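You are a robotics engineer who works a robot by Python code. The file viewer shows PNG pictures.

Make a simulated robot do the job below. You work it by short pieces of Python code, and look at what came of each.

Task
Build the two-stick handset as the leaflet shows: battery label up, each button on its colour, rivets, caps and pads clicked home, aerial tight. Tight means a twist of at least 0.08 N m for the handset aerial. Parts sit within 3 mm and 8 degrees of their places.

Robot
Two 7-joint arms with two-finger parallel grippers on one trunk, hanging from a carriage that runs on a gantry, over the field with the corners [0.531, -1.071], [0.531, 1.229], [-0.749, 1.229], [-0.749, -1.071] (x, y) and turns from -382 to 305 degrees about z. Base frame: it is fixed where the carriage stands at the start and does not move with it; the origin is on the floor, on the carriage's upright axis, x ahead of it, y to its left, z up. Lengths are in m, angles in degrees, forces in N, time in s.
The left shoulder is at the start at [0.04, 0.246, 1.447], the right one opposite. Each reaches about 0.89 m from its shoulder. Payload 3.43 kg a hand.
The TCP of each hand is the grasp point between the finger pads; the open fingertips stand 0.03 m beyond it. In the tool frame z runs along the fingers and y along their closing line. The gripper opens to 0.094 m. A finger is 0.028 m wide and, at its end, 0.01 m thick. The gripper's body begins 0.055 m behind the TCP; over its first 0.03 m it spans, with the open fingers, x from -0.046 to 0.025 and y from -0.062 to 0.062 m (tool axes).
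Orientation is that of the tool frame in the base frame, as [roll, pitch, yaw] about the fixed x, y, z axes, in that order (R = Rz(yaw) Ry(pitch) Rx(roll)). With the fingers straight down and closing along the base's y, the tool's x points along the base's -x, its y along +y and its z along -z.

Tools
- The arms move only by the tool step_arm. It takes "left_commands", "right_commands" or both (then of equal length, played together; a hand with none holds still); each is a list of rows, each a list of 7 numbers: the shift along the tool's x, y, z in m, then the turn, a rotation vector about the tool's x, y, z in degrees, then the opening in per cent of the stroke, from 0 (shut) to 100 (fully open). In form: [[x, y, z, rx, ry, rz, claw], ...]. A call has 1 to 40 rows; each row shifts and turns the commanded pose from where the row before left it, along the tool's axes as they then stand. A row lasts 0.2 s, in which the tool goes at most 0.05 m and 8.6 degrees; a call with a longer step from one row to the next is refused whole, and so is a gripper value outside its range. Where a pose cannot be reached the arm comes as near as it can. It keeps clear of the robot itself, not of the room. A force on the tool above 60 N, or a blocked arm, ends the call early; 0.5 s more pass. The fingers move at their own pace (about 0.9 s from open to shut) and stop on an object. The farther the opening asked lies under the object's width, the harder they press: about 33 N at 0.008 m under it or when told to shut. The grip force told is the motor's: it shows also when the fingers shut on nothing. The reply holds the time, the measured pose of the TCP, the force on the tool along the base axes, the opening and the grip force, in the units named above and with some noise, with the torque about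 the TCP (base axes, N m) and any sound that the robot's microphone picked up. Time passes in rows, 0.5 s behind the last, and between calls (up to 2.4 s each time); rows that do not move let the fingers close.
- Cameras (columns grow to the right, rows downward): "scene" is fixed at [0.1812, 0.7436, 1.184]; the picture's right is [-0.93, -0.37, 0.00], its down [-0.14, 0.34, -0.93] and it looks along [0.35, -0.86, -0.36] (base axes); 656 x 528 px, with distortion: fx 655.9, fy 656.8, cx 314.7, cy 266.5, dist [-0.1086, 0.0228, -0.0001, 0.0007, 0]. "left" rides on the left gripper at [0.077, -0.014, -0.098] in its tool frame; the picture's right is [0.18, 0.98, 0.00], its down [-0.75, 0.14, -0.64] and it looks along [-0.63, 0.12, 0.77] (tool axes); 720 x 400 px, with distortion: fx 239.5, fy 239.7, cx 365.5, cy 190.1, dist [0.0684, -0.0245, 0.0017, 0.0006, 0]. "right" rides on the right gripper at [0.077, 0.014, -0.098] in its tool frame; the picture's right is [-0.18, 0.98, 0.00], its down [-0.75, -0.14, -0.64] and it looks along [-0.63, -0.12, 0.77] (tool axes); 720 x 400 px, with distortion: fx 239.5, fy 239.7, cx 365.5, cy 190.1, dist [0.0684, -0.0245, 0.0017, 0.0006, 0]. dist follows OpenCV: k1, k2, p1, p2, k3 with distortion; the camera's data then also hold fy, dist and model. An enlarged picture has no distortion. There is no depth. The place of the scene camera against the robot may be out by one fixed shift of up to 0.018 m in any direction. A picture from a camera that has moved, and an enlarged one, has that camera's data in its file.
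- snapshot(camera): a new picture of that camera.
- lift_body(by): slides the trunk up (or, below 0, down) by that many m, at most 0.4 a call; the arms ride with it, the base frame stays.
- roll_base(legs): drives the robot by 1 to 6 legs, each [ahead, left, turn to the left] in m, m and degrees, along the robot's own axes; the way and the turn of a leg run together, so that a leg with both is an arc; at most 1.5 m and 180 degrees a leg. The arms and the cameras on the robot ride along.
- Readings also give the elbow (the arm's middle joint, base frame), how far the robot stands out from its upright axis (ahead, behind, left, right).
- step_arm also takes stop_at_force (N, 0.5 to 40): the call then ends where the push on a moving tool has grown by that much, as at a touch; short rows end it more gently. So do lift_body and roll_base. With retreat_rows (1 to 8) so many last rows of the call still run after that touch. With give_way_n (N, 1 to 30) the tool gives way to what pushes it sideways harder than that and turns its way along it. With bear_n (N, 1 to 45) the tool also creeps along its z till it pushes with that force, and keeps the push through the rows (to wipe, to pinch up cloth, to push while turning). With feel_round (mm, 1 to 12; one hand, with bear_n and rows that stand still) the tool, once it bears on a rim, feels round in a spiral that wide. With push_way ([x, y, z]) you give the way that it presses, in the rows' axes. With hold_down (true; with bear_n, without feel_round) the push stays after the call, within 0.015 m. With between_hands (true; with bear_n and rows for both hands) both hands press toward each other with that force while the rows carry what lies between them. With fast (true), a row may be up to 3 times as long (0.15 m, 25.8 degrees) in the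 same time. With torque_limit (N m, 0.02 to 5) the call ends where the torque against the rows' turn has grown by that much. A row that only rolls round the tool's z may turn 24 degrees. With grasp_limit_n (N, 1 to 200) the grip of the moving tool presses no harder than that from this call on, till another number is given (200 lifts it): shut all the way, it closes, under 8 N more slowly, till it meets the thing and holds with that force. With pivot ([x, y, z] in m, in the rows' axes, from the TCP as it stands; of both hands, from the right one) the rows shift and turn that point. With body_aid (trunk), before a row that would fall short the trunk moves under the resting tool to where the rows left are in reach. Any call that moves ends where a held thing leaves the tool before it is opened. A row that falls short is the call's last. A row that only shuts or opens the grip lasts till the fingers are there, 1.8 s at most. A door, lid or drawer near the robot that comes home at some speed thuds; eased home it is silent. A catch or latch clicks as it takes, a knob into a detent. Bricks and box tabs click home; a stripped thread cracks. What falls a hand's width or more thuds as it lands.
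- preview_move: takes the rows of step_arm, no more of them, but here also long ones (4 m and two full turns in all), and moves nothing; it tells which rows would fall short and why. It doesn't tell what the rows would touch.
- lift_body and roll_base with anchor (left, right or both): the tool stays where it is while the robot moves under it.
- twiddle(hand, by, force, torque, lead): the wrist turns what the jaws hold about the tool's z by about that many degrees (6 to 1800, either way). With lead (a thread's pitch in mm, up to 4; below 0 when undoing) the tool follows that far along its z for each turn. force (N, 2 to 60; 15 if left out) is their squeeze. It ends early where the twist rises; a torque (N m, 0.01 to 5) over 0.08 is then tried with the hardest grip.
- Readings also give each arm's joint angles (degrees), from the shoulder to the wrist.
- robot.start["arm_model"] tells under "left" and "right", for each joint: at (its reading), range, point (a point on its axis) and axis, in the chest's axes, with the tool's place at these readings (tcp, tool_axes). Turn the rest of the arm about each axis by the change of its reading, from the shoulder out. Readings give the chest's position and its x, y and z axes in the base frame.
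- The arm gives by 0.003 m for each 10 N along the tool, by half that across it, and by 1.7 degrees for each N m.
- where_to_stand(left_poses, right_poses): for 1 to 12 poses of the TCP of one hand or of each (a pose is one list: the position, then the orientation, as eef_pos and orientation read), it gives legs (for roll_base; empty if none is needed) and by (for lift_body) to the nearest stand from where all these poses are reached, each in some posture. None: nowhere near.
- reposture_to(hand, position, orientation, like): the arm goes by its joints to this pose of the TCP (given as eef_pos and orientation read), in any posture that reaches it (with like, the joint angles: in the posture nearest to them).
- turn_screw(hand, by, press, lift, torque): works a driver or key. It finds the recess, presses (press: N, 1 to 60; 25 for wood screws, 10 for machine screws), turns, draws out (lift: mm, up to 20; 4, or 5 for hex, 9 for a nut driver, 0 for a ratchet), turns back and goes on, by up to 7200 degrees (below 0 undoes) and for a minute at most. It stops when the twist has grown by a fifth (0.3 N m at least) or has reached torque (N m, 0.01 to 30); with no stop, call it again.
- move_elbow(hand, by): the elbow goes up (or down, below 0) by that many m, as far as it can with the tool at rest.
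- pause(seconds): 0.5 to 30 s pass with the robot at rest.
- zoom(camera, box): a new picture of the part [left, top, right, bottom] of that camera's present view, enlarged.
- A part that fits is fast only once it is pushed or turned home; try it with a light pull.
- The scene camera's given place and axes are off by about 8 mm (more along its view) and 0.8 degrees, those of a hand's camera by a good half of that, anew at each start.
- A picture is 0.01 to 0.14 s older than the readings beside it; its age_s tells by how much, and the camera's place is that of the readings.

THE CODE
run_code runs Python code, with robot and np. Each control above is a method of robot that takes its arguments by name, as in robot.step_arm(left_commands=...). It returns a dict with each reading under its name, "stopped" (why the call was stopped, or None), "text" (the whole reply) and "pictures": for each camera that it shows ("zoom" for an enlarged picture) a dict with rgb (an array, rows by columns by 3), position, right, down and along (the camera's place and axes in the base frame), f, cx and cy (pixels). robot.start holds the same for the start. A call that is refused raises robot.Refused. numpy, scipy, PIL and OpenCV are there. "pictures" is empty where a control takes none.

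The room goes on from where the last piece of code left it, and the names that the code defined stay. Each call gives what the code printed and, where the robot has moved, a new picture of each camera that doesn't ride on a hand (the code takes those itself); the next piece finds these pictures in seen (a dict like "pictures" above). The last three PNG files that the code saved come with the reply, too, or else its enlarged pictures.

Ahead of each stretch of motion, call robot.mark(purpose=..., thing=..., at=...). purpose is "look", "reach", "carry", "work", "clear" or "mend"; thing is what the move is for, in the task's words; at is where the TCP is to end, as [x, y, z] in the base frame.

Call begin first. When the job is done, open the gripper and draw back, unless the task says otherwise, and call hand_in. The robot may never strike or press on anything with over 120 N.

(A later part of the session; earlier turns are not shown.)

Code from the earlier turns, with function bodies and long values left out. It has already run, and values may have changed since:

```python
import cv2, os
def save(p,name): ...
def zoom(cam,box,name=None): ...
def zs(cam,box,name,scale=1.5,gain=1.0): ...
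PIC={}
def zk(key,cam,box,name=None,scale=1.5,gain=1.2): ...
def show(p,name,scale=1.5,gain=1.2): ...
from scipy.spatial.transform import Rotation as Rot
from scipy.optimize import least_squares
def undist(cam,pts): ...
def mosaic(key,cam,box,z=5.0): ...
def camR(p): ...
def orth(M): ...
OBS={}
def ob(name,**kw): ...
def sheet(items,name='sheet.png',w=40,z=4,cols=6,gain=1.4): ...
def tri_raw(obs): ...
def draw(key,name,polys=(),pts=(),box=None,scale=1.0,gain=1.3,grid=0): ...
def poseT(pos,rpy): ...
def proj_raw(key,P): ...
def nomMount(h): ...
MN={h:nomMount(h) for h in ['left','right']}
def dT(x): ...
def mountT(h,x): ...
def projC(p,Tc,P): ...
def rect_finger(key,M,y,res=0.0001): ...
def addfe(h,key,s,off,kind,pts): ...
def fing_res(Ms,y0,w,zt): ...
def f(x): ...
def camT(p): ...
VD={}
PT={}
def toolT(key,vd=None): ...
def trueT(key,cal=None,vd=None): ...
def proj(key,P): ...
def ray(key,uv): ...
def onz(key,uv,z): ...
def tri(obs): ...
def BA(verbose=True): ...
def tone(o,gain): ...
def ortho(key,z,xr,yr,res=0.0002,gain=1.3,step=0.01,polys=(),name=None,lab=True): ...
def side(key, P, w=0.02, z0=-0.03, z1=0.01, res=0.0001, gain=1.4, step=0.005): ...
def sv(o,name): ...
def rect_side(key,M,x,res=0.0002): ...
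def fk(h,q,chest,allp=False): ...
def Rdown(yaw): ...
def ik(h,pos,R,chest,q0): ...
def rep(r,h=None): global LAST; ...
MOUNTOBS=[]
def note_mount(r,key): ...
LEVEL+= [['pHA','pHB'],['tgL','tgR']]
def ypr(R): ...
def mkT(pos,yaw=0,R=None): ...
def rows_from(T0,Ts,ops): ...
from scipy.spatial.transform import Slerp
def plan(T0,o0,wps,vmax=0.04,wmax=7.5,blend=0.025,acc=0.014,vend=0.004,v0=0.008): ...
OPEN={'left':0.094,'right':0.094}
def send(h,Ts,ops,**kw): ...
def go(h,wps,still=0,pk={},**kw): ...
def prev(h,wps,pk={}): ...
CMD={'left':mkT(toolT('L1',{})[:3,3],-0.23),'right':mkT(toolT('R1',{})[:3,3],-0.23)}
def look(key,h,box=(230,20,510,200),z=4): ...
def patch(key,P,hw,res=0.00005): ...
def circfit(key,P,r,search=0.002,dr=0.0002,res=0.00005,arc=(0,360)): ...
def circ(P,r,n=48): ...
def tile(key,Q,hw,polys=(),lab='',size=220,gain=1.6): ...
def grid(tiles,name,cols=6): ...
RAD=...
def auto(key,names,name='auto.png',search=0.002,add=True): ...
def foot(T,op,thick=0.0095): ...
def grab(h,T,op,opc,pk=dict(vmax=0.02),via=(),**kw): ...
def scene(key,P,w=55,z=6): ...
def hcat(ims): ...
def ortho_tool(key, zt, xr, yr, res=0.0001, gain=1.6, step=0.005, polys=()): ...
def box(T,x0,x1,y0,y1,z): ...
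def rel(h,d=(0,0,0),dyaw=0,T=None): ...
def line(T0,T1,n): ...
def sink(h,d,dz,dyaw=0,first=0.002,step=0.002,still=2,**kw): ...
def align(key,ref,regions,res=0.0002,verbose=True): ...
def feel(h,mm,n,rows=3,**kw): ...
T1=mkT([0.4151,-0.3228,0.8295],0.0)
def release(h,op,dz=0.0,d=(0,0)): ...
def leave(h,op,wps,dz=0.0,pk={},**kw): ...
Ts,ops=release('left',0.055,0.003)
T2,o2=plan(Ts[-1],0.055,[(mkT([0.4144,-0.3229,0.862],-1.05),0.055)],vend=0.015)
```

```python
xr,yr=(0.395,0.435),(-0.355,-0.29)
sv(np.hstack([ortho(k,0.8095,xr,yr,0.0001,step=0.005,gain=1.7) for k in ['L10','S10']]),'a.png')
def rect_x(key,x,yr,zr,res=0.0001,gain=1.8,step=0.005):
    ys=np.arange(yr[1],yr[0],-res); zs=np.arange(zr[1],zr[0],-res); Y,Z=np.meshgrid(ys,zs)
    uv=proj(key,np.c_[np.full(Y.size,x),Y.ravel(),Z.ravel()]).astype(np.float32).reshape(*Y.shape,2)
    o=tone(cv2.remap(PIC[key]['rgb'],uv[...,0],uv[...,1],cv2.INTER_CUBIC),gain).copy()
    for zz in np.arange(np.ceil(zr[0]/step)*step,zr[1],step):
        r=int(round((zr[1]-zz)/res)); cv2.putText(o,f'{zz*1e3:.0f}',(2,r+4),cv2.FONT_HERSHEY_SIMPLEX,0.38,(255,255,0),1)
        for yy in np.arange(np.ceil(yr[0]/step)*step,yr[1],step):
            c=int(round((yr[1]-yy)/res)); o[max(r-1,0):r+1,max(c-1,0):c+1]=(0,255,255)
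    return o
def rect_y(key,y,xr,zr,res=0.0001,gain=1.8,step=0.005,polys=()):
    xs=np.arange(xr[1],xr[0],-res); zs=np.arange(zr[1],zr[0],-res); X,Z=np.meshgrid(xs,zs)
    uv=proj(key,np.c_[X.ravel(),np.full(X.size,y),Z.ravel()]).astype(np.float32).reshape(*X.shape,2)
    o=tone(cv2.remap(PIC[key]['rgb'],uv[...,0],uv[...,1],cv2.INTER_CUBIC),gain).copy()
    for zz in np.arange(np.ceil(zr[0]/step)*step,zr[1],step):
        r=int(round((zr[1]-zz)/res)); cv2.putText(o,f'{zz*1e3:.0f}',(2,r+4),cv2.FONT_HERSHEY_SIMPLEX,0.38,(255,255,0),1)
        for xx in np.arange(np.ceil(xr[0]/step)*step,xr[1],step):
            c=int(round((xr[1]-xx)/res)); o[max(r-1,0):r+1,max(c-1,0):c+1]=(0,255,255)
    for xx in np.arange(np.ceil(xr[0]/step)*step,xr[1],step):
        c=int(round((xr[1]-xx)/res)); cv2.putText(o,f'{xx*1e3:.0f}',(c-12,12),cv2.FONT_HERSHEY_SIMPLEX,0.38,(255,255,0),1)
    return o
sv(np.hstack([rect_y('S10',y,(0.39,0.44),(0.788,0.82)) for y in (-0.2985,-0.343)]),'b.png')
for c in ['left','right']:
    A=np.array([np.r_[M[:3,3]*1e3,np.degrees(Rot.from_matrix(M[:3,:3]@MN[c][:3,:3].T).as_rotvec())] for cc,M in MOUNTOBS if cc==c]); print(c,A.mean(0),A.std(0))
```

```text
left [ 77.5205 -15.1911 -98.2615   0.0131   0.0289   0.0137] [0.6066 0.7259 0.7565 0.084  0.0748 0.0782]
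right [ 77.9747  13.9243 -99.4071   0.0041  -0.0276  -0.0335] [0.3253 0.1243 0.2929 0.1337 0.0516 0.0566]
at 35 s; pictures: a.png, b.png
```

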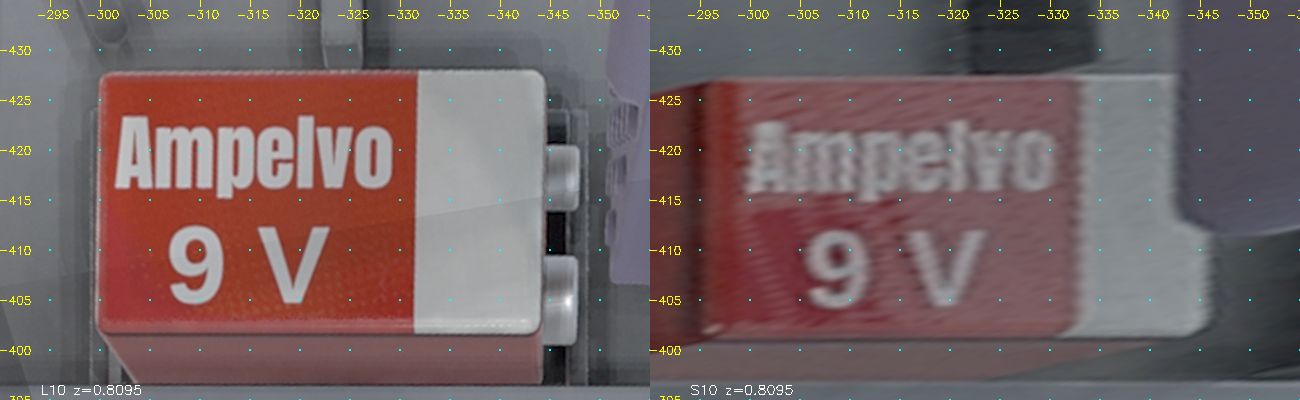

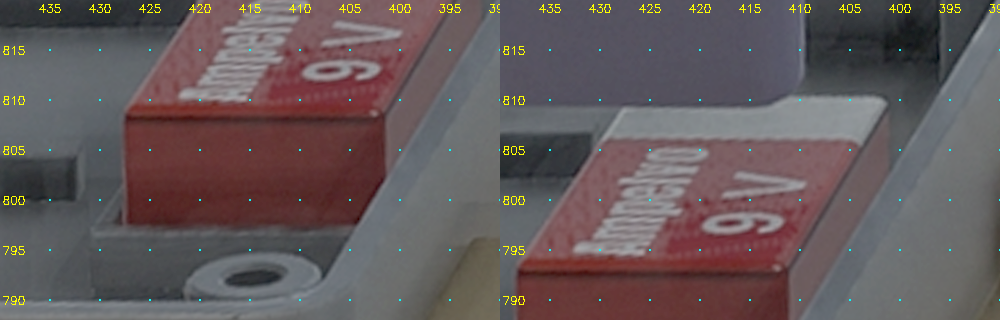

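```python
RB={'left':np.array([0.0005,0.0012,-0.0003]),'right':np.array([0.001,0.0,-0.0013])}  # reading minus picture
def meas(h,key=None,r=None):
    r=r or LAST; T=poseT(np.array(r[h+'_eef_pos'])-RB[h],r[h+'_orientation'])
    if key:
        Tp=toolT(key); T=mkT(0.65*Tp[:3,3]+0.35*T[:3,3],R=Slerp([0,1],Rot.from_matrix([Tp[:3,:3],T[:3,:3]]))(0.25).as_matrix())
    return T
def sync(h,key=None):
    CMD[h]=meas(h,key); print('sync',CMD[h][:3,3],ypr(CMD[h][:3,:3]).round(2))
sync('left','L10')
robot.mark(purpose='mend',thing='battery',at=[0.4145,-0.3165,0.8312])
Ta=mkT([0.4145,-0.3228,0.8312]); Tb=mkT([0.4145,-0.3163,0.8312])
Ts,ops=plan(CMD['left'],0.055,[(mkT([0.4145,-0.3228,0.848]),0.061),(Ta,0.061)],vmax=0.015)
L=line(Ta,Tb,3); Ts+=L+[Tb]; ops+=[0.061]*4
r=send('left',Ts,ops)
look('L11','left',(270,70,460,190),5)
scene('S11',[0.415,-0.322,0.805])
sv(hcat([draw('L11',None,gain=1.6,scale=0.85),draw('S11',None,gain=1.7)]),'a.png')
```

```text
sync [ 0.4107 -0.322   0.8618] [ 0.56  0.01 -0.94]
t 37.4 stopped: None
  left [0.4165, -0.3168, 0.8318] [-179.9, -0.3, 180.0] F [-0.1, -0.5, 0.6] M [-0.03, 0.02, -0.03] open 0.0608 grip 0.1 q [-2.0, -2.9, -61.4, 79.3, 17.6, -80.6, 44.2]
  extra {"left joints allow a turn about the tool's z of": [360.0, -50.0]}
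  rows 8 cmd [ 0.4145 -0.3163  0.8312] [-0.  0.  0.]
L11 (591, 940, 3) 4 pose sd 0.0
L11 tool by picture [ 0.416  -0.3172  0.8327] [-0.15  0.34  0.03] minus cmd [ 1.5 -0.9  1.5]
at 37 s; pictures: scene, a.png
```

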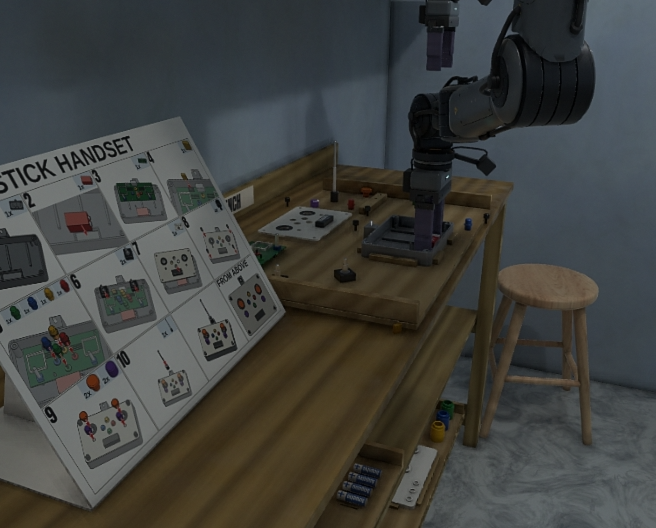

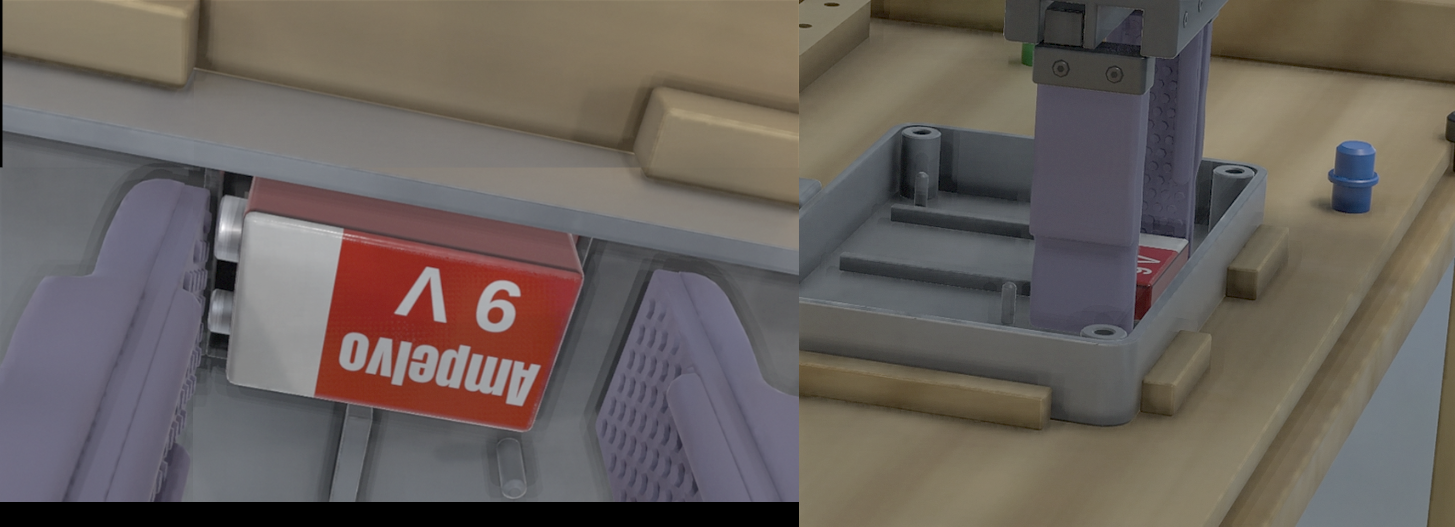

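```python
xr,yr=(0.395,0.435),(-0.355,-0.29)
a=np.hstack([ortho(k,0.8015,xr,yr,0.0001,step=0.005,gain=1.7) for k in ['L10','L11']])
b=np.hstack([rect_y(k,-0.343,(0.39,0.455),(0.795,0.82)) for k in ('S10','S11')])
sv(np.vstack([a[:,:1300],b[:,:1300]]),'a.png')
```

```text
at 37 s; pictures: a.png
```

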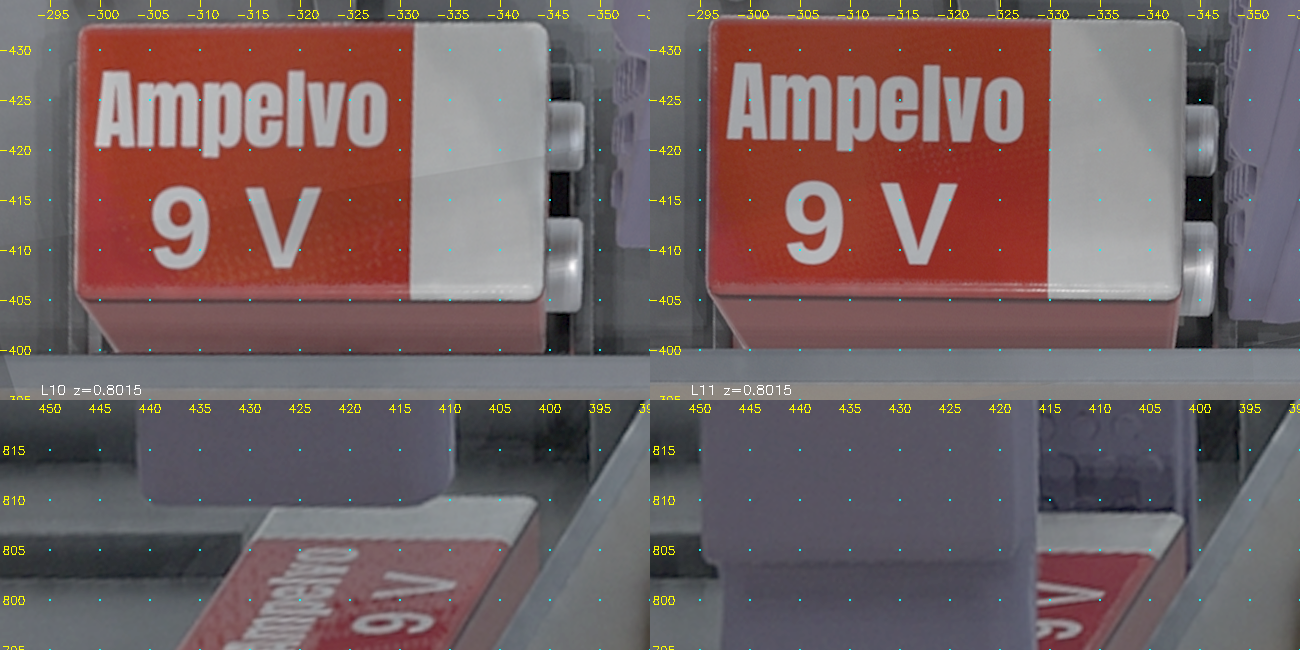

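```python
CMD['left']=mkT(CMD['left'][:3,3]+[0.001,-0.0005,0.001],R=Rot.from_euler('y',0.2,degrees=True).as_matrix()@Rdown(0))
robot.mark(purpose='reach',thing='circuit board',at=[0.690,-0.1324,0.833])
c=CMD['left'][:3,3]
r=go('left',[(mkT([c[0],c[1]-0.002,0.885]),0.061),(mkT([0.690,-0.1324,0.885]),0.032),(mkT([0.690,-0.1324,0.856]),0.032)])
look('L12','left',(120,0,620,230),4)
draw('L12','a.png',gain=1.6,scale=0.7)
auto('L12',['pHB','tgL','tgR','stB'])
```

```text
t 40.4 stopped: None
  left [0.6897, -0.1332, 0.8544] [-179.8, 0.3, 179.9] F [0.4, 0.4, -0.2] M [0.0, -0.04, 0.01] open 0.0325 grip 0.0 q [16.4, -6.0, -17.8, 63.3, 2.6, -80.4, 16.3]
  extra {"left joints allow a turn about the tool's z of": [330.0, -40.0]}
  rows 14 cmd [ 0.69   -0.1324  0.856 ] [-0.  0.  0.]
L12 (898, 1915, 3) 12 pose sd 2.220446049250313e-16
L12 tool by picture [ 0.6891 -0.1338  0.8546] [-0.35 -0.32 -0.02] minus cmd [-0.9 -1.4 -1.4]
pHB shift [-1.25 -0.45] r 2.15 score 0.9
tgL shift [-0.75  0.1 ] r 2.0 score 0.6
tgR shift [ 0.05 -0.4 ] r 2.2 score 0.64
stB shift [2. 2.] r 1.1 score 0.0
at 40 s; pictures: scene, a.png, auto.png
```

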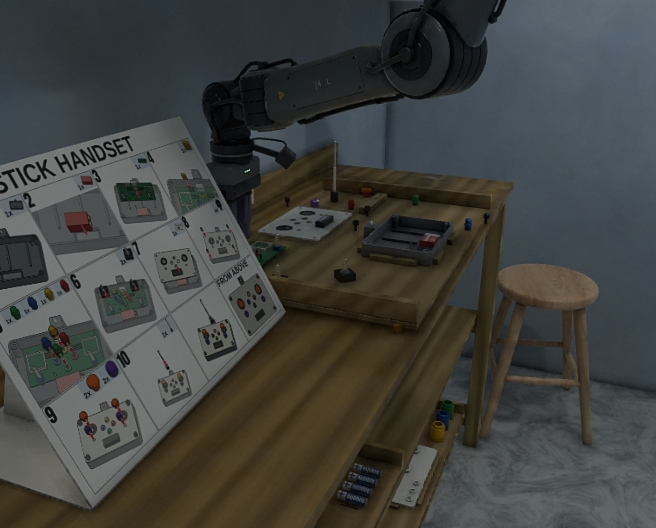

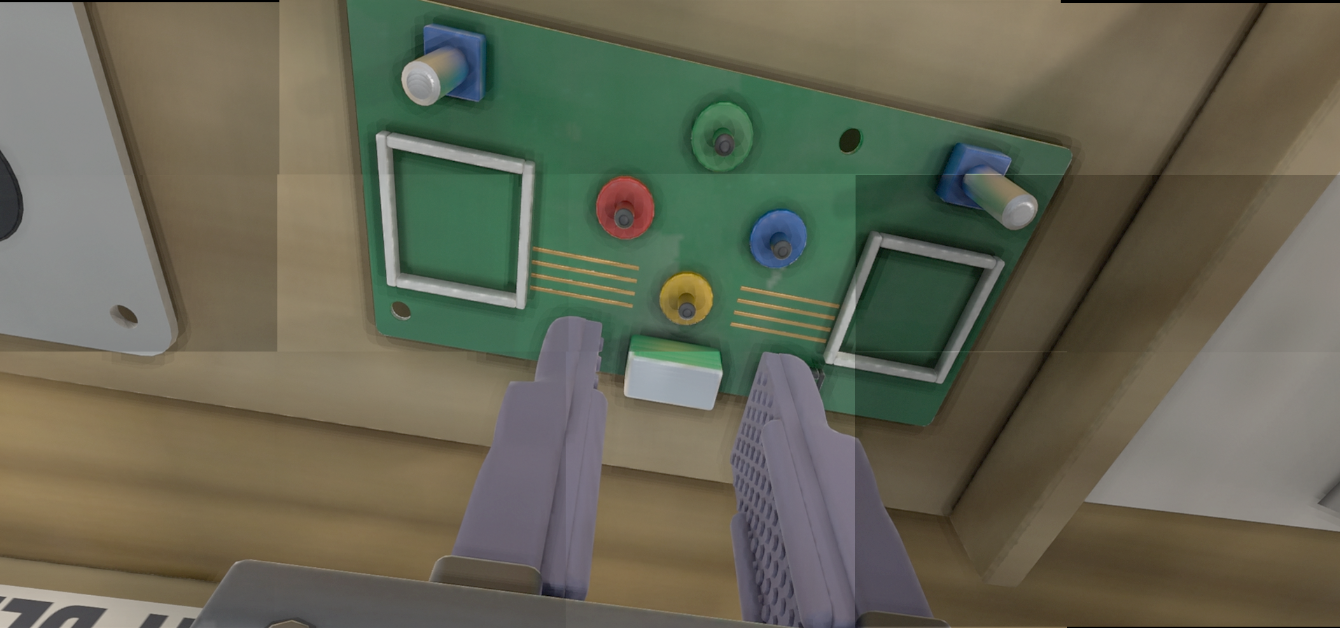

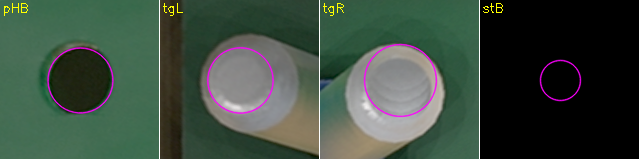

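```python
del OBS['stB']['L12']; del OBS['tgR']['L12']
auto('L12',['pHA','F4'],name=None)
ob('tgR',L12=(420/0.7,83/0.7))
ob('poG',L12=(724.5/0.7,145.5/0.7),L0=(1530,1005),L1=(2089,609),S0=(219.5,787)); ob('poR',L12=(623.5/0.7,217/0.7),L1=(2019,649),S0=(194,760)); ob('poB',L12=(782.5/0.7,249.5/0.7),L1=(2121,668),L0=(1574,1043)); ob('poY',L12=(686.5/0.7,310.5/0.7),L1=(2051,706),L0=(1530,1067))
LEVEL.append(['poG','poR','poB','poY'])
BA(['pHA','pHB','poG','poR','poB','poY','tgL','tgR','F4'])
T=toolT('L12'); print(T[:3,3],ypr(T[:3,:3]))
ortho('L12',0.7990,(0.625,0.712),(-0.21,-0.055),0.00011,gain=1.6,step=0.005,polys=foot(T,0.0325),name='a.png'); None
```

```text
pHA shift [-1.05  0.05] r 2.0 score 0.68
F4 shift [-0.6 -0.7] r 2.9 score 0.68
cost 103.5 n 450
scene [ -4.9  -2.2 -14.9] [-0.28  0.25  1.47] sd [1.3 1.3 1.6] [0.05 0.05 0.06]
left [-5.4 -2.8  0.5] [-0.4  -0.36 -0.27] sd [0.7 0.2 1.3] [0.05 0.07 0.06]
right [-1.   0.4 -5.6] [-0.39 -0.61  0.52] sd [0.8 0.3 1.3] [0.06 0.08 0.06]
fing [-0.2454 -1.1554]
  big padB R0 [-0.6  3.6]
  big rvB S0 [-0.1  2.1]
  big poG S0 [-0.4  2.1]
L0 [-0.5 -0.3  0.1] [ 0.   -0.01 -0.01]
L1 [-0.4  0.8  0.1] [-0.   -0.01  0.03]
L12 [ 0.5  0.1 -0.2] [ 0.01 -0.01  0.01]
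L2 [-0.2 -0.3  0. ] [-0.01  0.01 -0.  ]
L4 [ 0.  -0.4  0.5] [ 0.02  0.   -0.05]
L5 [-0.1  0.5  0.3] [-0.    0.    0.01]
R0 [ 0.4  0.6 -0.1] [ 0.03 -0.01 -0.  ]
R1 [ 0.3 -1.1 -0.8] [-0.02 -0.   -0.01]
tgL [ 0.6413 -0.0802  0.8264] [0.8 0.5 1.4]
F4 [ 0.7076 -0.2624  0.7999] [0.9 0.4 1.4]
tgR [ 0.6413 -0.1841  0.8264] [0.8 0.4 1.4]
pHB [ 0.6403 -0.1066  0.7986] [0.8 0.5 1.4]
pHA [ 0.6944 -0.1981  0.7983] [0.8 0.4 1.4]
poG [ 0.6445 -0.1322  0.806 ] [0.8 0.4 1.4]
poR [ 0.6613 -0.1494  0.806 ] [0.8 0.4 1.4]
poB [ 0.6615 -0.115   0.8058] [0.8 0.5 1.4]
poY [ 0.6785 -0.1322  0.8058] [0.8 0.4 1.4]
[ 0.6896 -0.1337  0.8545] [-0.3408 -0.3265 -0.0074]
at 40 s; pictures: a.png
```

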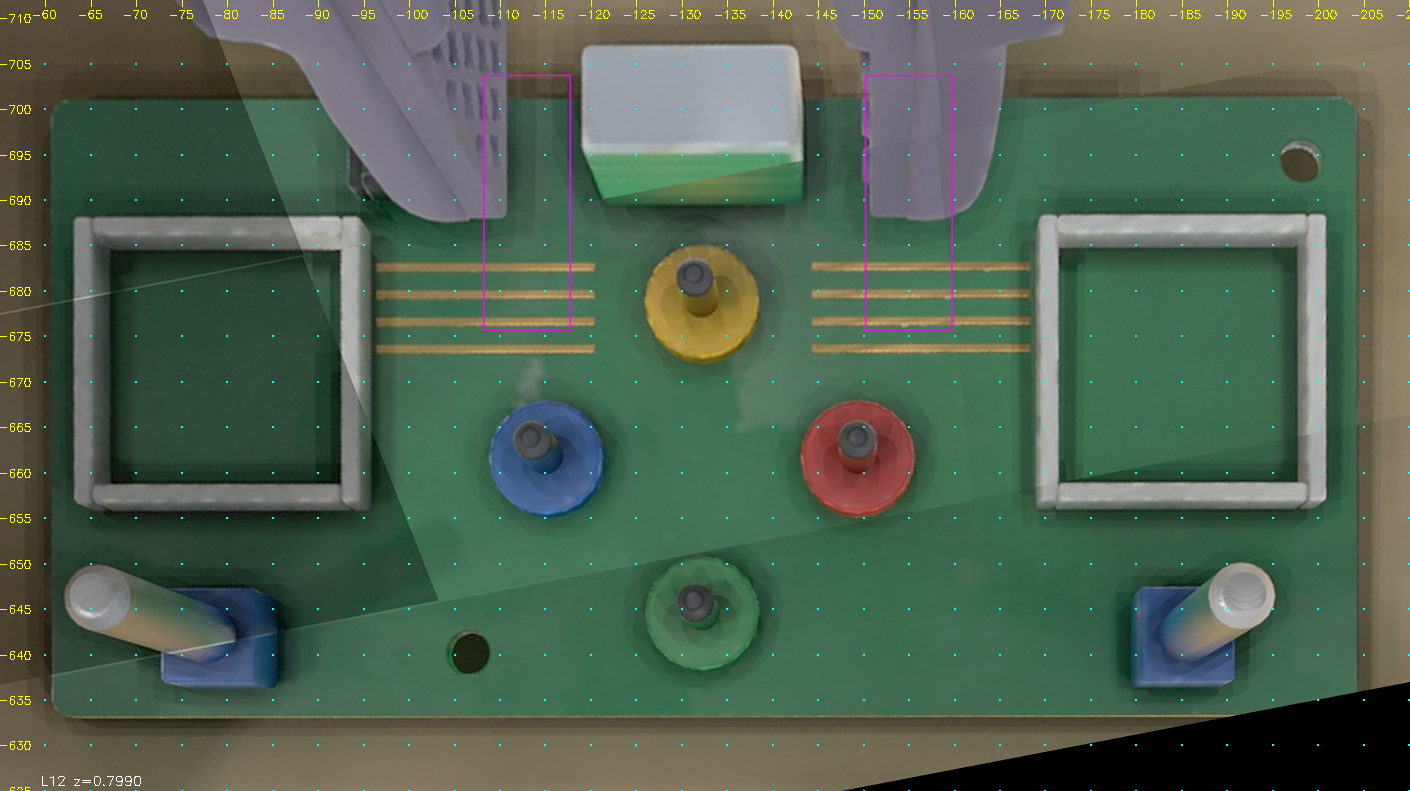

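```python
T=rel('left',[0,0.0012,-0.0217]); T[:3,:3]=Rot.from_euler('xy',[0.25,0.2],degrees=True).as_matrix()@T[:3,:3]
r=grab('left',T,0.029,0.012,pk=dict(vmax=0.012),grasp_limit_n=30)
look('L13','left',(100,20,640,230),4)
draw('L13','a.png',gain=1.6,scale=0.65); None
```

```text
t 41.7 stopped: None
  left [0.6905, -0.1314, 0.8359] [179.6, 0.2, -179.9] F [-2.0, 0.1, 6.6] M [0.1, -0.03, 0.03] open 0.0209 grip 29.3 q [17.9, -6.4, -18.1, 58.1, 2.9, -77.0, 16.6]
  extra {'left_mean force': [-1.27, 0.76, 5.93], 'right_mean force': [-0.12, -0.12, -0.03], "left joints allow a turn about the tool's z of": [330.0, -30.0]}
  rows 5 cmd [ 0.69   -0.1312  0.8343] [ 0.25  0.2  -0.  ]
L13 (823, 2068, 3) 12 pose sd 2.220446049250313e-16
L13 tool by picture [ 0.6908 -0.1331  0.8351] [ 0.3  -0.12  0.05] minus cmd [ 0.8 -1.9  0.8]
at 42 s; pictures: scene, a.png
```

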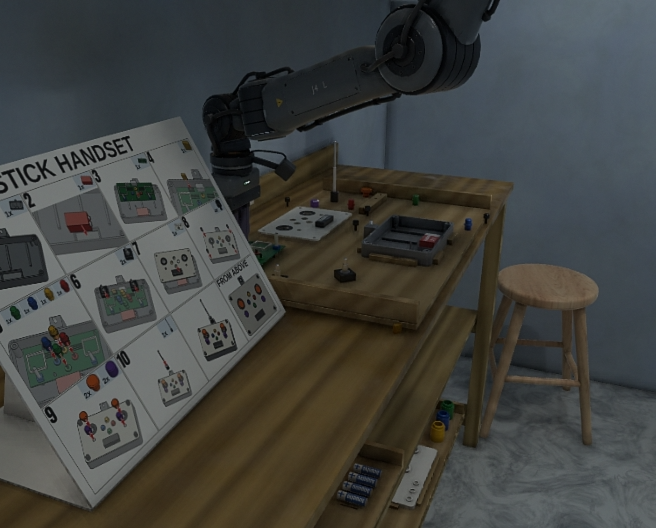

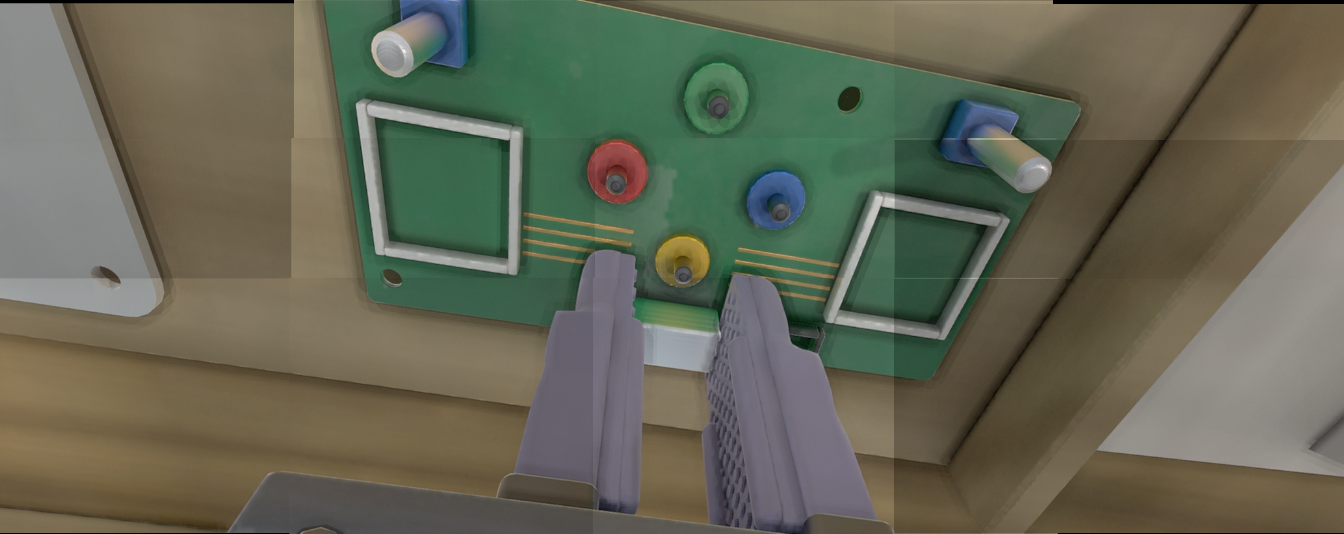

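```python
robot.mark(purpose='carry',thing='circuit board',at=[0.494,-0.3226,0.835])
c=CMD['left'][:3,3]
r=go('left',[(mkT([c[0],c[1],0.885]),0.012),(mkT([0.4935,-0.3226,0.885]),0.012),(mkT([0.4935,-0.3226,0.857]),0.012)],pk=dict(vmax=0.03,blend=0.02))
look('L14','left',(100,0,640,230),4)
draw('L14','a.png',gain=1.6,scale=0.65)
scene('S14',[0.47,-0.322,0.81],w=55); draw('S14','b.png',gain=1.7,scale=1.5); None
```

```text
t 45.3 stopped: None
  left [0.4949, -0.3214, 0.8566] [-179.6, 0.0, 179.9] F [-0.1, -0.6, -0.6] M [-0.05, 0.01, 0.01] open 0.0209 grip 29.7 q [3.4, -8.2, -53.2, 75.1, 16.6, -83.1, 37.2]
  extra {"left joints allow a turn about the tool's z of": [360.0, -10.0]}
  rows 15 cmd [ 0.4935 -0.3226  0.857 ] [-0.  0.  0.]
L14 (898, 2072, 3) 12 pose sd 3.3306690738754696e-16
L14 tool by picture [ 0.494  -0.3232  0.857 ] [-0.38  0.07 -0.15] minus cmd [ 0.5 -0.6  0. ]
at 45 s; pictures: scene, a.png, b.png
```

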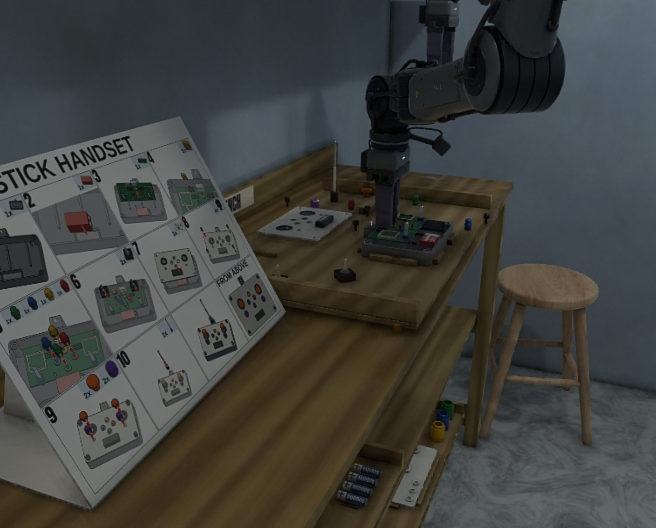

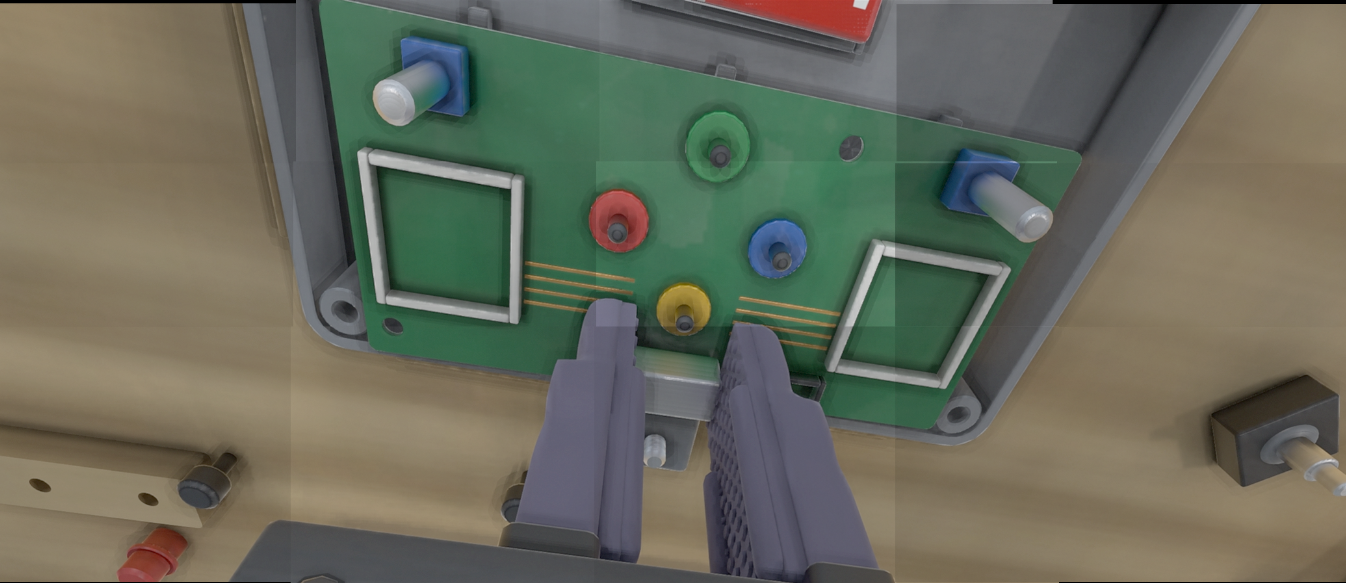

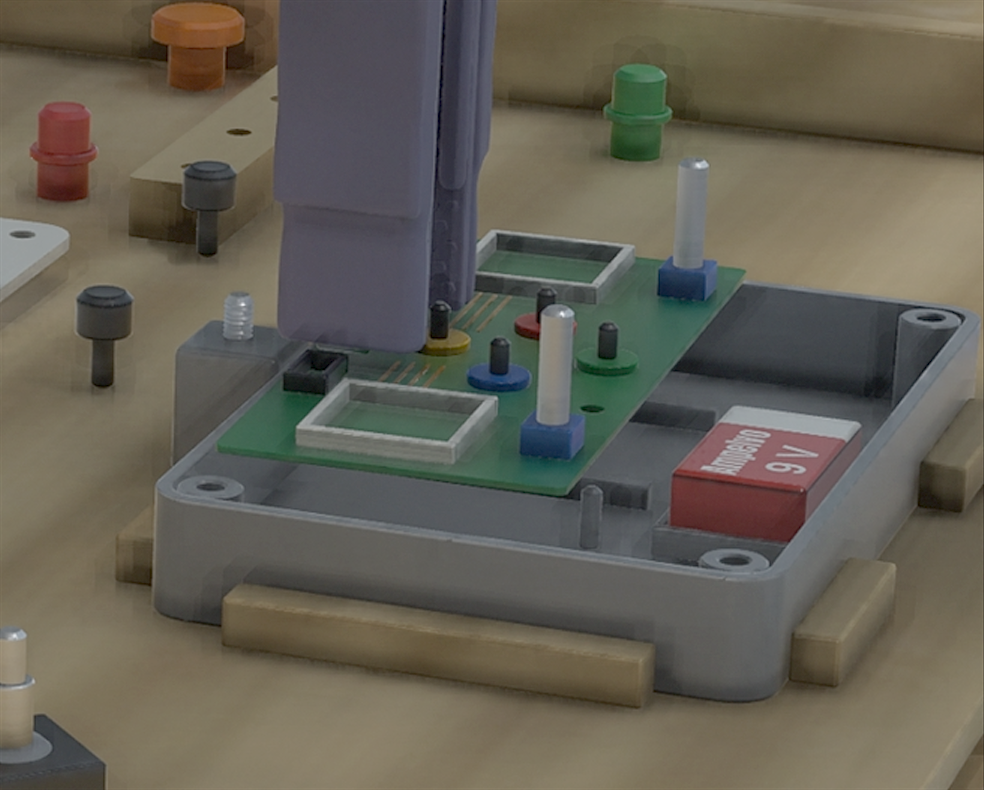

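```python
mm=lambda *a:np.array(a,float)*1e-3
MODEL={'shell':{'B1':mm(50,-80,0),'B2':mm(-50,-80,0),'B3':mm(-50,80,0),'B4':mm(50,80,0),'stud':mm(72,0,12.3),'pegA':mm(45,-66,-8.9),'pegB':mm(-9,26,-8.9)},
 'pcb':{'pHA':mm(45,-66,0),'pHB':mm(-9,26,0),'poG':mm(-5,0,7.4),'poR':mm(12,-17,7.4),'poB':mm(12,17,7.4),'poY':mm(29,0,7.4),'tgL':mm(-8,52,27.9),'tgR':mm(-8,-52,27.9)}}
def T6(p,r=(0,0,0)): T=np.eye(4); T[:3,3]=p; T[:3,:3]=Rot.from_euler('xyz',r,degrees=True).as_matrix(); return T
POSE={'shell':T6([0.4520,-0.3226,0.8124])}
def wp(b,n): return PT[n] if b=='world' else POSE[b][:3,:3]@MODEL[b][n]+POSE[b][:3,3]
def desc(T): return f'{(T[:3,3]*1e3).round(2)} rpy {Rot.from_matrix(T[:3,:3]).as_euler("xyz",degrees=True).round(2)}'
def fitposes(obs,free,views=(),quiet=False):
    """obs: (body,name,key,uv[,sig]); free: body->(sig6); views: view ids to adjust"""
    bs=list(free); P0={b:POSE[b].copy() for b in bs}
    def unpack(x):
        ps=dict(POSE)
        for i,b in enumerate(bs):
            d=x[6*i:6*i+6]; T=P0[b].copy(); T[:3,3]+=d[:3]; T[:3,:3]=Rot.from_rotvec(d[3:]).as_matrix()@T[:3,:3]; ps[b]=T
        vd=dict(VD); vd.update({v:x[6*(len(bs)+i):6*(len(bs)+i)+6] for i,v in enumerate(views)})
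        return ps,vd
    def f(x,det=False):
        ps,vd=unpack(x); r=[]
        for o in obs:
            b,n,k,uv=o[:4]; P=PT[n] if b=='world' else ps[b][:3,:3]@MODEL[b][n]+ps[b][:3,3]
            T=trueT(k,None,vd); e=projC(PIC[k],T,P)[0]-np.array(uv)
            e=e*((P-T[:3,3])@T[:3,2])/PIC[k]['f']*1e3
            r.append(e if det else e/(o[4] if len(o)>4 else 0.15))
        if det: return r
        for i,b in enumerate(bs): r.append(x[6*i:6*i+6]/np.r_[np.array(free[b][:3])*1e-3,np.radians(free[b][3:])])
        for v in views: r.append(vd[v]/np.array([0.0005]*3+[0.0006]*3))
        return np.concatenate(r)
    s=least_squares(f,np.zeros(6*(len(bs)+len(views))),x_scale=1e-3,loss='soft_l1',f_scale=2)
    ps,vd=unpack(s.x); POSE.update(ps); VD.update({v:vd[v].copy() for v in views})
    sd=np.sqrt(np.diag(np.linalg.inv(s.jac.T@s.jac)))
    if not quiet:
        print('res(mm):',' '.join(f'{o[1]}/{o[2]}:{np.linalg.norm(e):.2f}' for o,e in zip(obs,f(s.x,True))))
        for i,b in enumerate(bs): print(b,desc(POSE[b]),'sd',(sd[6*i:6*i+3]*1e3).round(2),np.degrees(sd[6*i+3:6*i+6]).round(2))
        for v in views: print('view',v,(VD[v][:3]*1e3).round(2),np.degrees(VD[v][3:]).round(2))
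def autoobs(key,items,name='auto.png',search=0.002,dr=0.0002):
    out=[];ts=[]
    for it in items:
        b,n=it[:2]; P=wp(b,n); r0=it[2] if len(it)>2 else RAD[n]; Q,r,sc=circfit(key,P,r0,search,dr=dr)
        out.append((b,n,key,proj(key,Q)[0])); ts.append(tile(key,Q,r0+0.0025,[circ(Q,r)],f'{n} r{r*1e3:.2f}',size=150))
    if name: grid(ts,name,10)
    return out
def clicks(key,s,items,off=(0,0),sig=0.2): return [(b,n,key,(np.array(uv,float)/s+off),sig) for b,n,uv in items]
POSE['pcb']=T6([0.4555,-0.3228,0.8205])
o=clicks('L14',0.65,[('pcb','poG',(721.5,157)),('pcb','poR',(617,233)),('pcb','poB',(782.5,261)),('pcb','poY',(684.5,323.5)),('pcb','tgR',(392.5,104)),('pcb','tgL',(1035,224)),('pcb','pHB',(851.5,147.5)),('pcb','pHA',(393,326)),('shell','B1',(342.5,311)),('shell','B4',(956,414)),('shell','stud',(654,460)),('world','h3',(40,486)),('world','h4',(148.5,499))])
so=clicks('S14',1.5,[('pcb','poG',(608,324.5)),('pcb','poB',(500.5,339.5)),('pcb','poY',(440.5,302.5)),('pcb','poR',(546,290)),('pcb','tgL',(558,308)),('pcb','tgR',(694,160.5)),('pcb','pHB',(592,409)),('shell','B2',(929,318)),('shell','B3',(734,560.5)),('shell','B4',(210.5,486.5)),('shell','stud',(238,294)),('shell','pegB',(591.5,487))])
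SH=[1,1,0.3,0.05,0.05,0.6]; FREE=[5,5,5,3,3,3]
fitposes(o+so,{'pcb':FREE,'shell':SH},['L14'])
RAD.update(poG=.0011,poR=.0011,poB=.0011,poY=.0011,pHA=.0022,pHB=.0022,B1=.0033,B2=.0033,B3=.0033,B4=.0033,tgL=.0019,tgR=.0019)
o2=autoobs('L14',[(b,n) for b,n,*_ in o if n not in('stud',)],search=0.0006)
sheet([(n,k,uv) for b,n,k,uv,_ in so],'sh.png',w=14,z=5,cols=12)
```

```text
res(mm): poG/L14:0.30 poR/L14:0.19 poB/L14:0.18 poY/L14:0.08 tgR/L14:0.22 tgL/L14:0.39 pHB/L14:0.29 pHA/L14:0.63 B1/L14:0.70 B4/L14:0.19 stud/L14:0.28 h3/L14:0.27 h4/L14:0.12 poG/S14:0.51 poB/S14:0.46 poY/S14:0.67 poR/S14:0.33 tgL/S14:0.51 tgR/S14:0.70 pHB/S14:0.61 B2/S14:0.11 B3/S14:0.05 B4/S14:0.08 stud/S14:0.24 pegB/S14:0.06
pcb [ 453.64 -323.58  820.07] rpy [-0.82 -0.2   0.8 ] sd [0.12 0.26 0.17] [0.24 0.25 0.1 ]
shell [ 451.99 -322.8   812.57] rpy [-0.02  0.01 -0.02] sd [0.11 0.28 0.12] [0.04 0.05 0.07]
view L14 [-0.12 -0.02 -0.19] [0.01 0.   0.  ]
at 45 s; pictures: auto.png, sh.png
```

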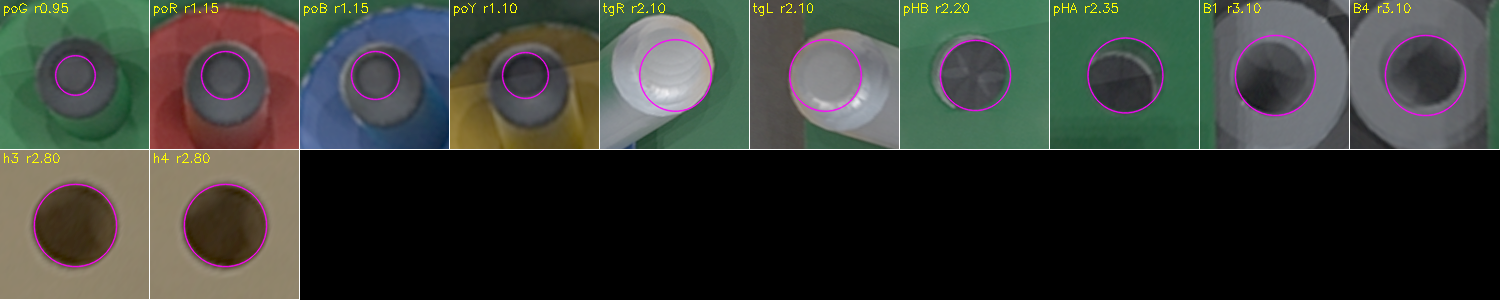

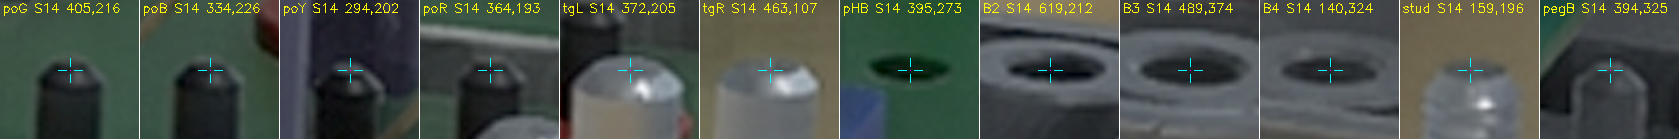

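```python
for b,n,k,uv,_ in o+so:
    e=proj(k,wp(b,n))[0]-uv; print(n,k,e.round(1),end=' | ')
ortho('L14',0.820,(0.43,0.535),(-0.42,-0.225),0.00013,gain=1.6,step=0.005,polys=[circ(wp('shell','pegA'),0.00175),circ(wp('shell','pegB'),0.00175)],name='a.png'); None
```

```text
poG L14 [-1.7 -1.8] | poR L14 [ 1.2 -0.9] | poB L14 [-1.1 -0.6] | poY L14 [ 0.6 -0.2] | tgR L14 [-0.1 -2.3] | tgL L14 [3.5 0.5] | pHB L14 [-0.2  2.3] | pHA L14 [-1.8  3.7] | B1 L14 [4.4 0.5] | B4 L14 [-0.6 -0.9] | stud L14 [-1.3  1. ] | h3 L14 [ 0.6 -1.1] | h4 L14 [-0.4  0.4] | poG S14 [-0.1  1.8] | poB S14 [-0.5  1.5] | poY S14 [-0.7  2.2] | poR S14 [0.1 1.1] | tgL S14 [ 0.6 -1.7] | tgR S14 [ 0.3 -2.3] | pHB S14 [-0.4 -2.1] | B2 S14 [0.1 0.3] | B3 S14 [-0.1 -0.1] | B4 S14 [-0.  -0.3] | stud S14 [ 0.8 -0.3] | pegB S14 [0.1 0.2] |
at 45 s; pictures: a.png
```

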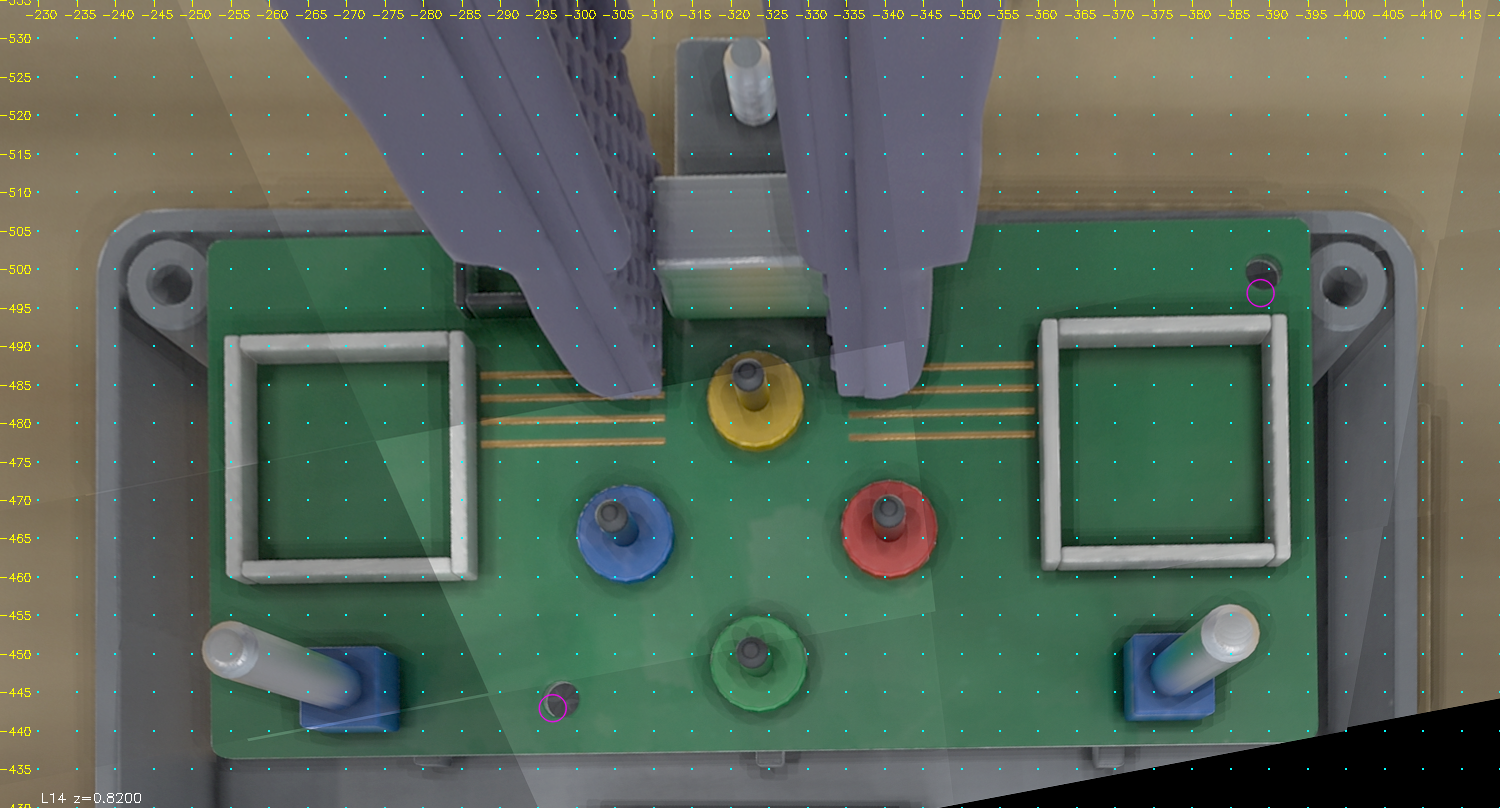

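```python
for n in ['poG','poR','poB','poY']: MODEL['pcb'][n][2]=0.0083
o=[x for x in o if x[1] not in('B1','pHA')]+clicks('L14',0.65,[('shell','B1',(344,311)),('pcb','pHA',(393,327))],sig=0.3)
fitposes(o+so,{'pcb':FREE,'shell':SH},['L14'])
def corr(h,key,Tcur,Tdes,tilt=1.0):
    """commanded pose that takes a held body from Tcur to Tdes"""
    w=Rot.from_matrix(Tdes[:3,:3]@Tcur[:3,:3].T).as_rotvec(); w[:2]*=tilt; R=Rot.from_rotvec(w).as_matrix()
    t=toolT(key)[:3,3]; tn=Tdes[:3,3]+R@(t-Tcur[:3,3])
    print('shift',((tn-t)*1e3).round(2),'turn',np.degrees(w).round(2))
    return mkT(CMD[h][:3,3]+tn-t,R=R@CMD[h][:3,:3])
Td=POSE['shell'].copy(); Td[2,3]=0.8075
Tn=corr('left','L14',POSE['pcb'],Td,0.8)
Tm=Tn.copy(); Tm[2,3]=CMD['left'][2,3]-0.003
Ts=[Tm]+line(Tm,Tn,3); r=send('left',Ts,[0.012]*4)
look('L15','left',(100,0,640,230),4)
scene('S15',[0.47,-0.322,0.81],w=55)
POSE['pcb']=Td.copy()
def pred(key,items): return [(b,n,key,proj(key,wp(b,n))[0]) for b,n in items]
ortho('L15',0.8075,(0.43,0.535),(-0.42,-0.225),0.00013,gain=1.6,step=0.005,polys=[circ(wp('shell','pegA'),0.00175),circ(wp('shell','pegB'),0.00175)],name='a.png')
draw('S15','b.png',gain=1.7,scale=1.5); None
```

```text
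res(mm): poG/L14:0.24 poR/L14:0.11 poB/L14:0.11 poY/L14:0.13 tgR/L14:0.22 tgL/L14:0.16 pHB/L14:0.16 B4/L14:0.13 stud/L14:0.25 h3/L14:0.23 h4/L14:0.16 B1/L14:0.40 pHA/L14:0.06 poG/S14:0.11 poB/S14:0.12 poY/S14:0.41 poR/S14:0.06 tgL/S14:0.15 tgR/S14:0.23 pHB/S14:0.19 B2/S14:0.08 B3/S14:0.05 B4/S14:0.05 stud/S14:0.21 pegB/S14:0.07
pcb [ 453.59 -323.62  819.57] rpy [-0.78  0.04  0.83] sd [0.11 0.26 0.12] [0.15 0.22 0.09]
shell [ 451.99 -322.74  812.57] rpy [-0.03  0.02 -0.02] sd [0.11 0.27 0.12] [0.04 0.05 0.07]
view L14 [-0.11 -0.03 -0.26] [ 0.01 -0.   -0.  ]
shift [ -1.61  -0.1  -12.07] turn [ 0.6  -0.01 -0.85]
t 46.4 stopped: None
  left [0.4924, -0.3237, 0.8426] [179.7, 0.4, 178.8] F [0.5, 0.6, -1.3] M [0.02, -0.02, -0.01] open 0.0209 grip 30.0 q [3.8, -8.6, -53.8, 72.5, 16.3, -81.4, 37.2]
  extra {"left joints allow a turn about the tool's z of": [360.0, 0.0]}
  rows 4 cmd [ 0.4919 -0.3227  0.8449] [ 0.6  -0.01 -0.85]
L15 (898, 2072, 3) 12 pose sd 3.3306690738754696e-16
L15 tool by picture [ 0.492  -0.3229  0.8449] [ 0.32 -0.25 -1.02] minus cmd [ 0.1 -0.2 -0. ]
at 46 s; pictures: scene, a.png, b.png
```

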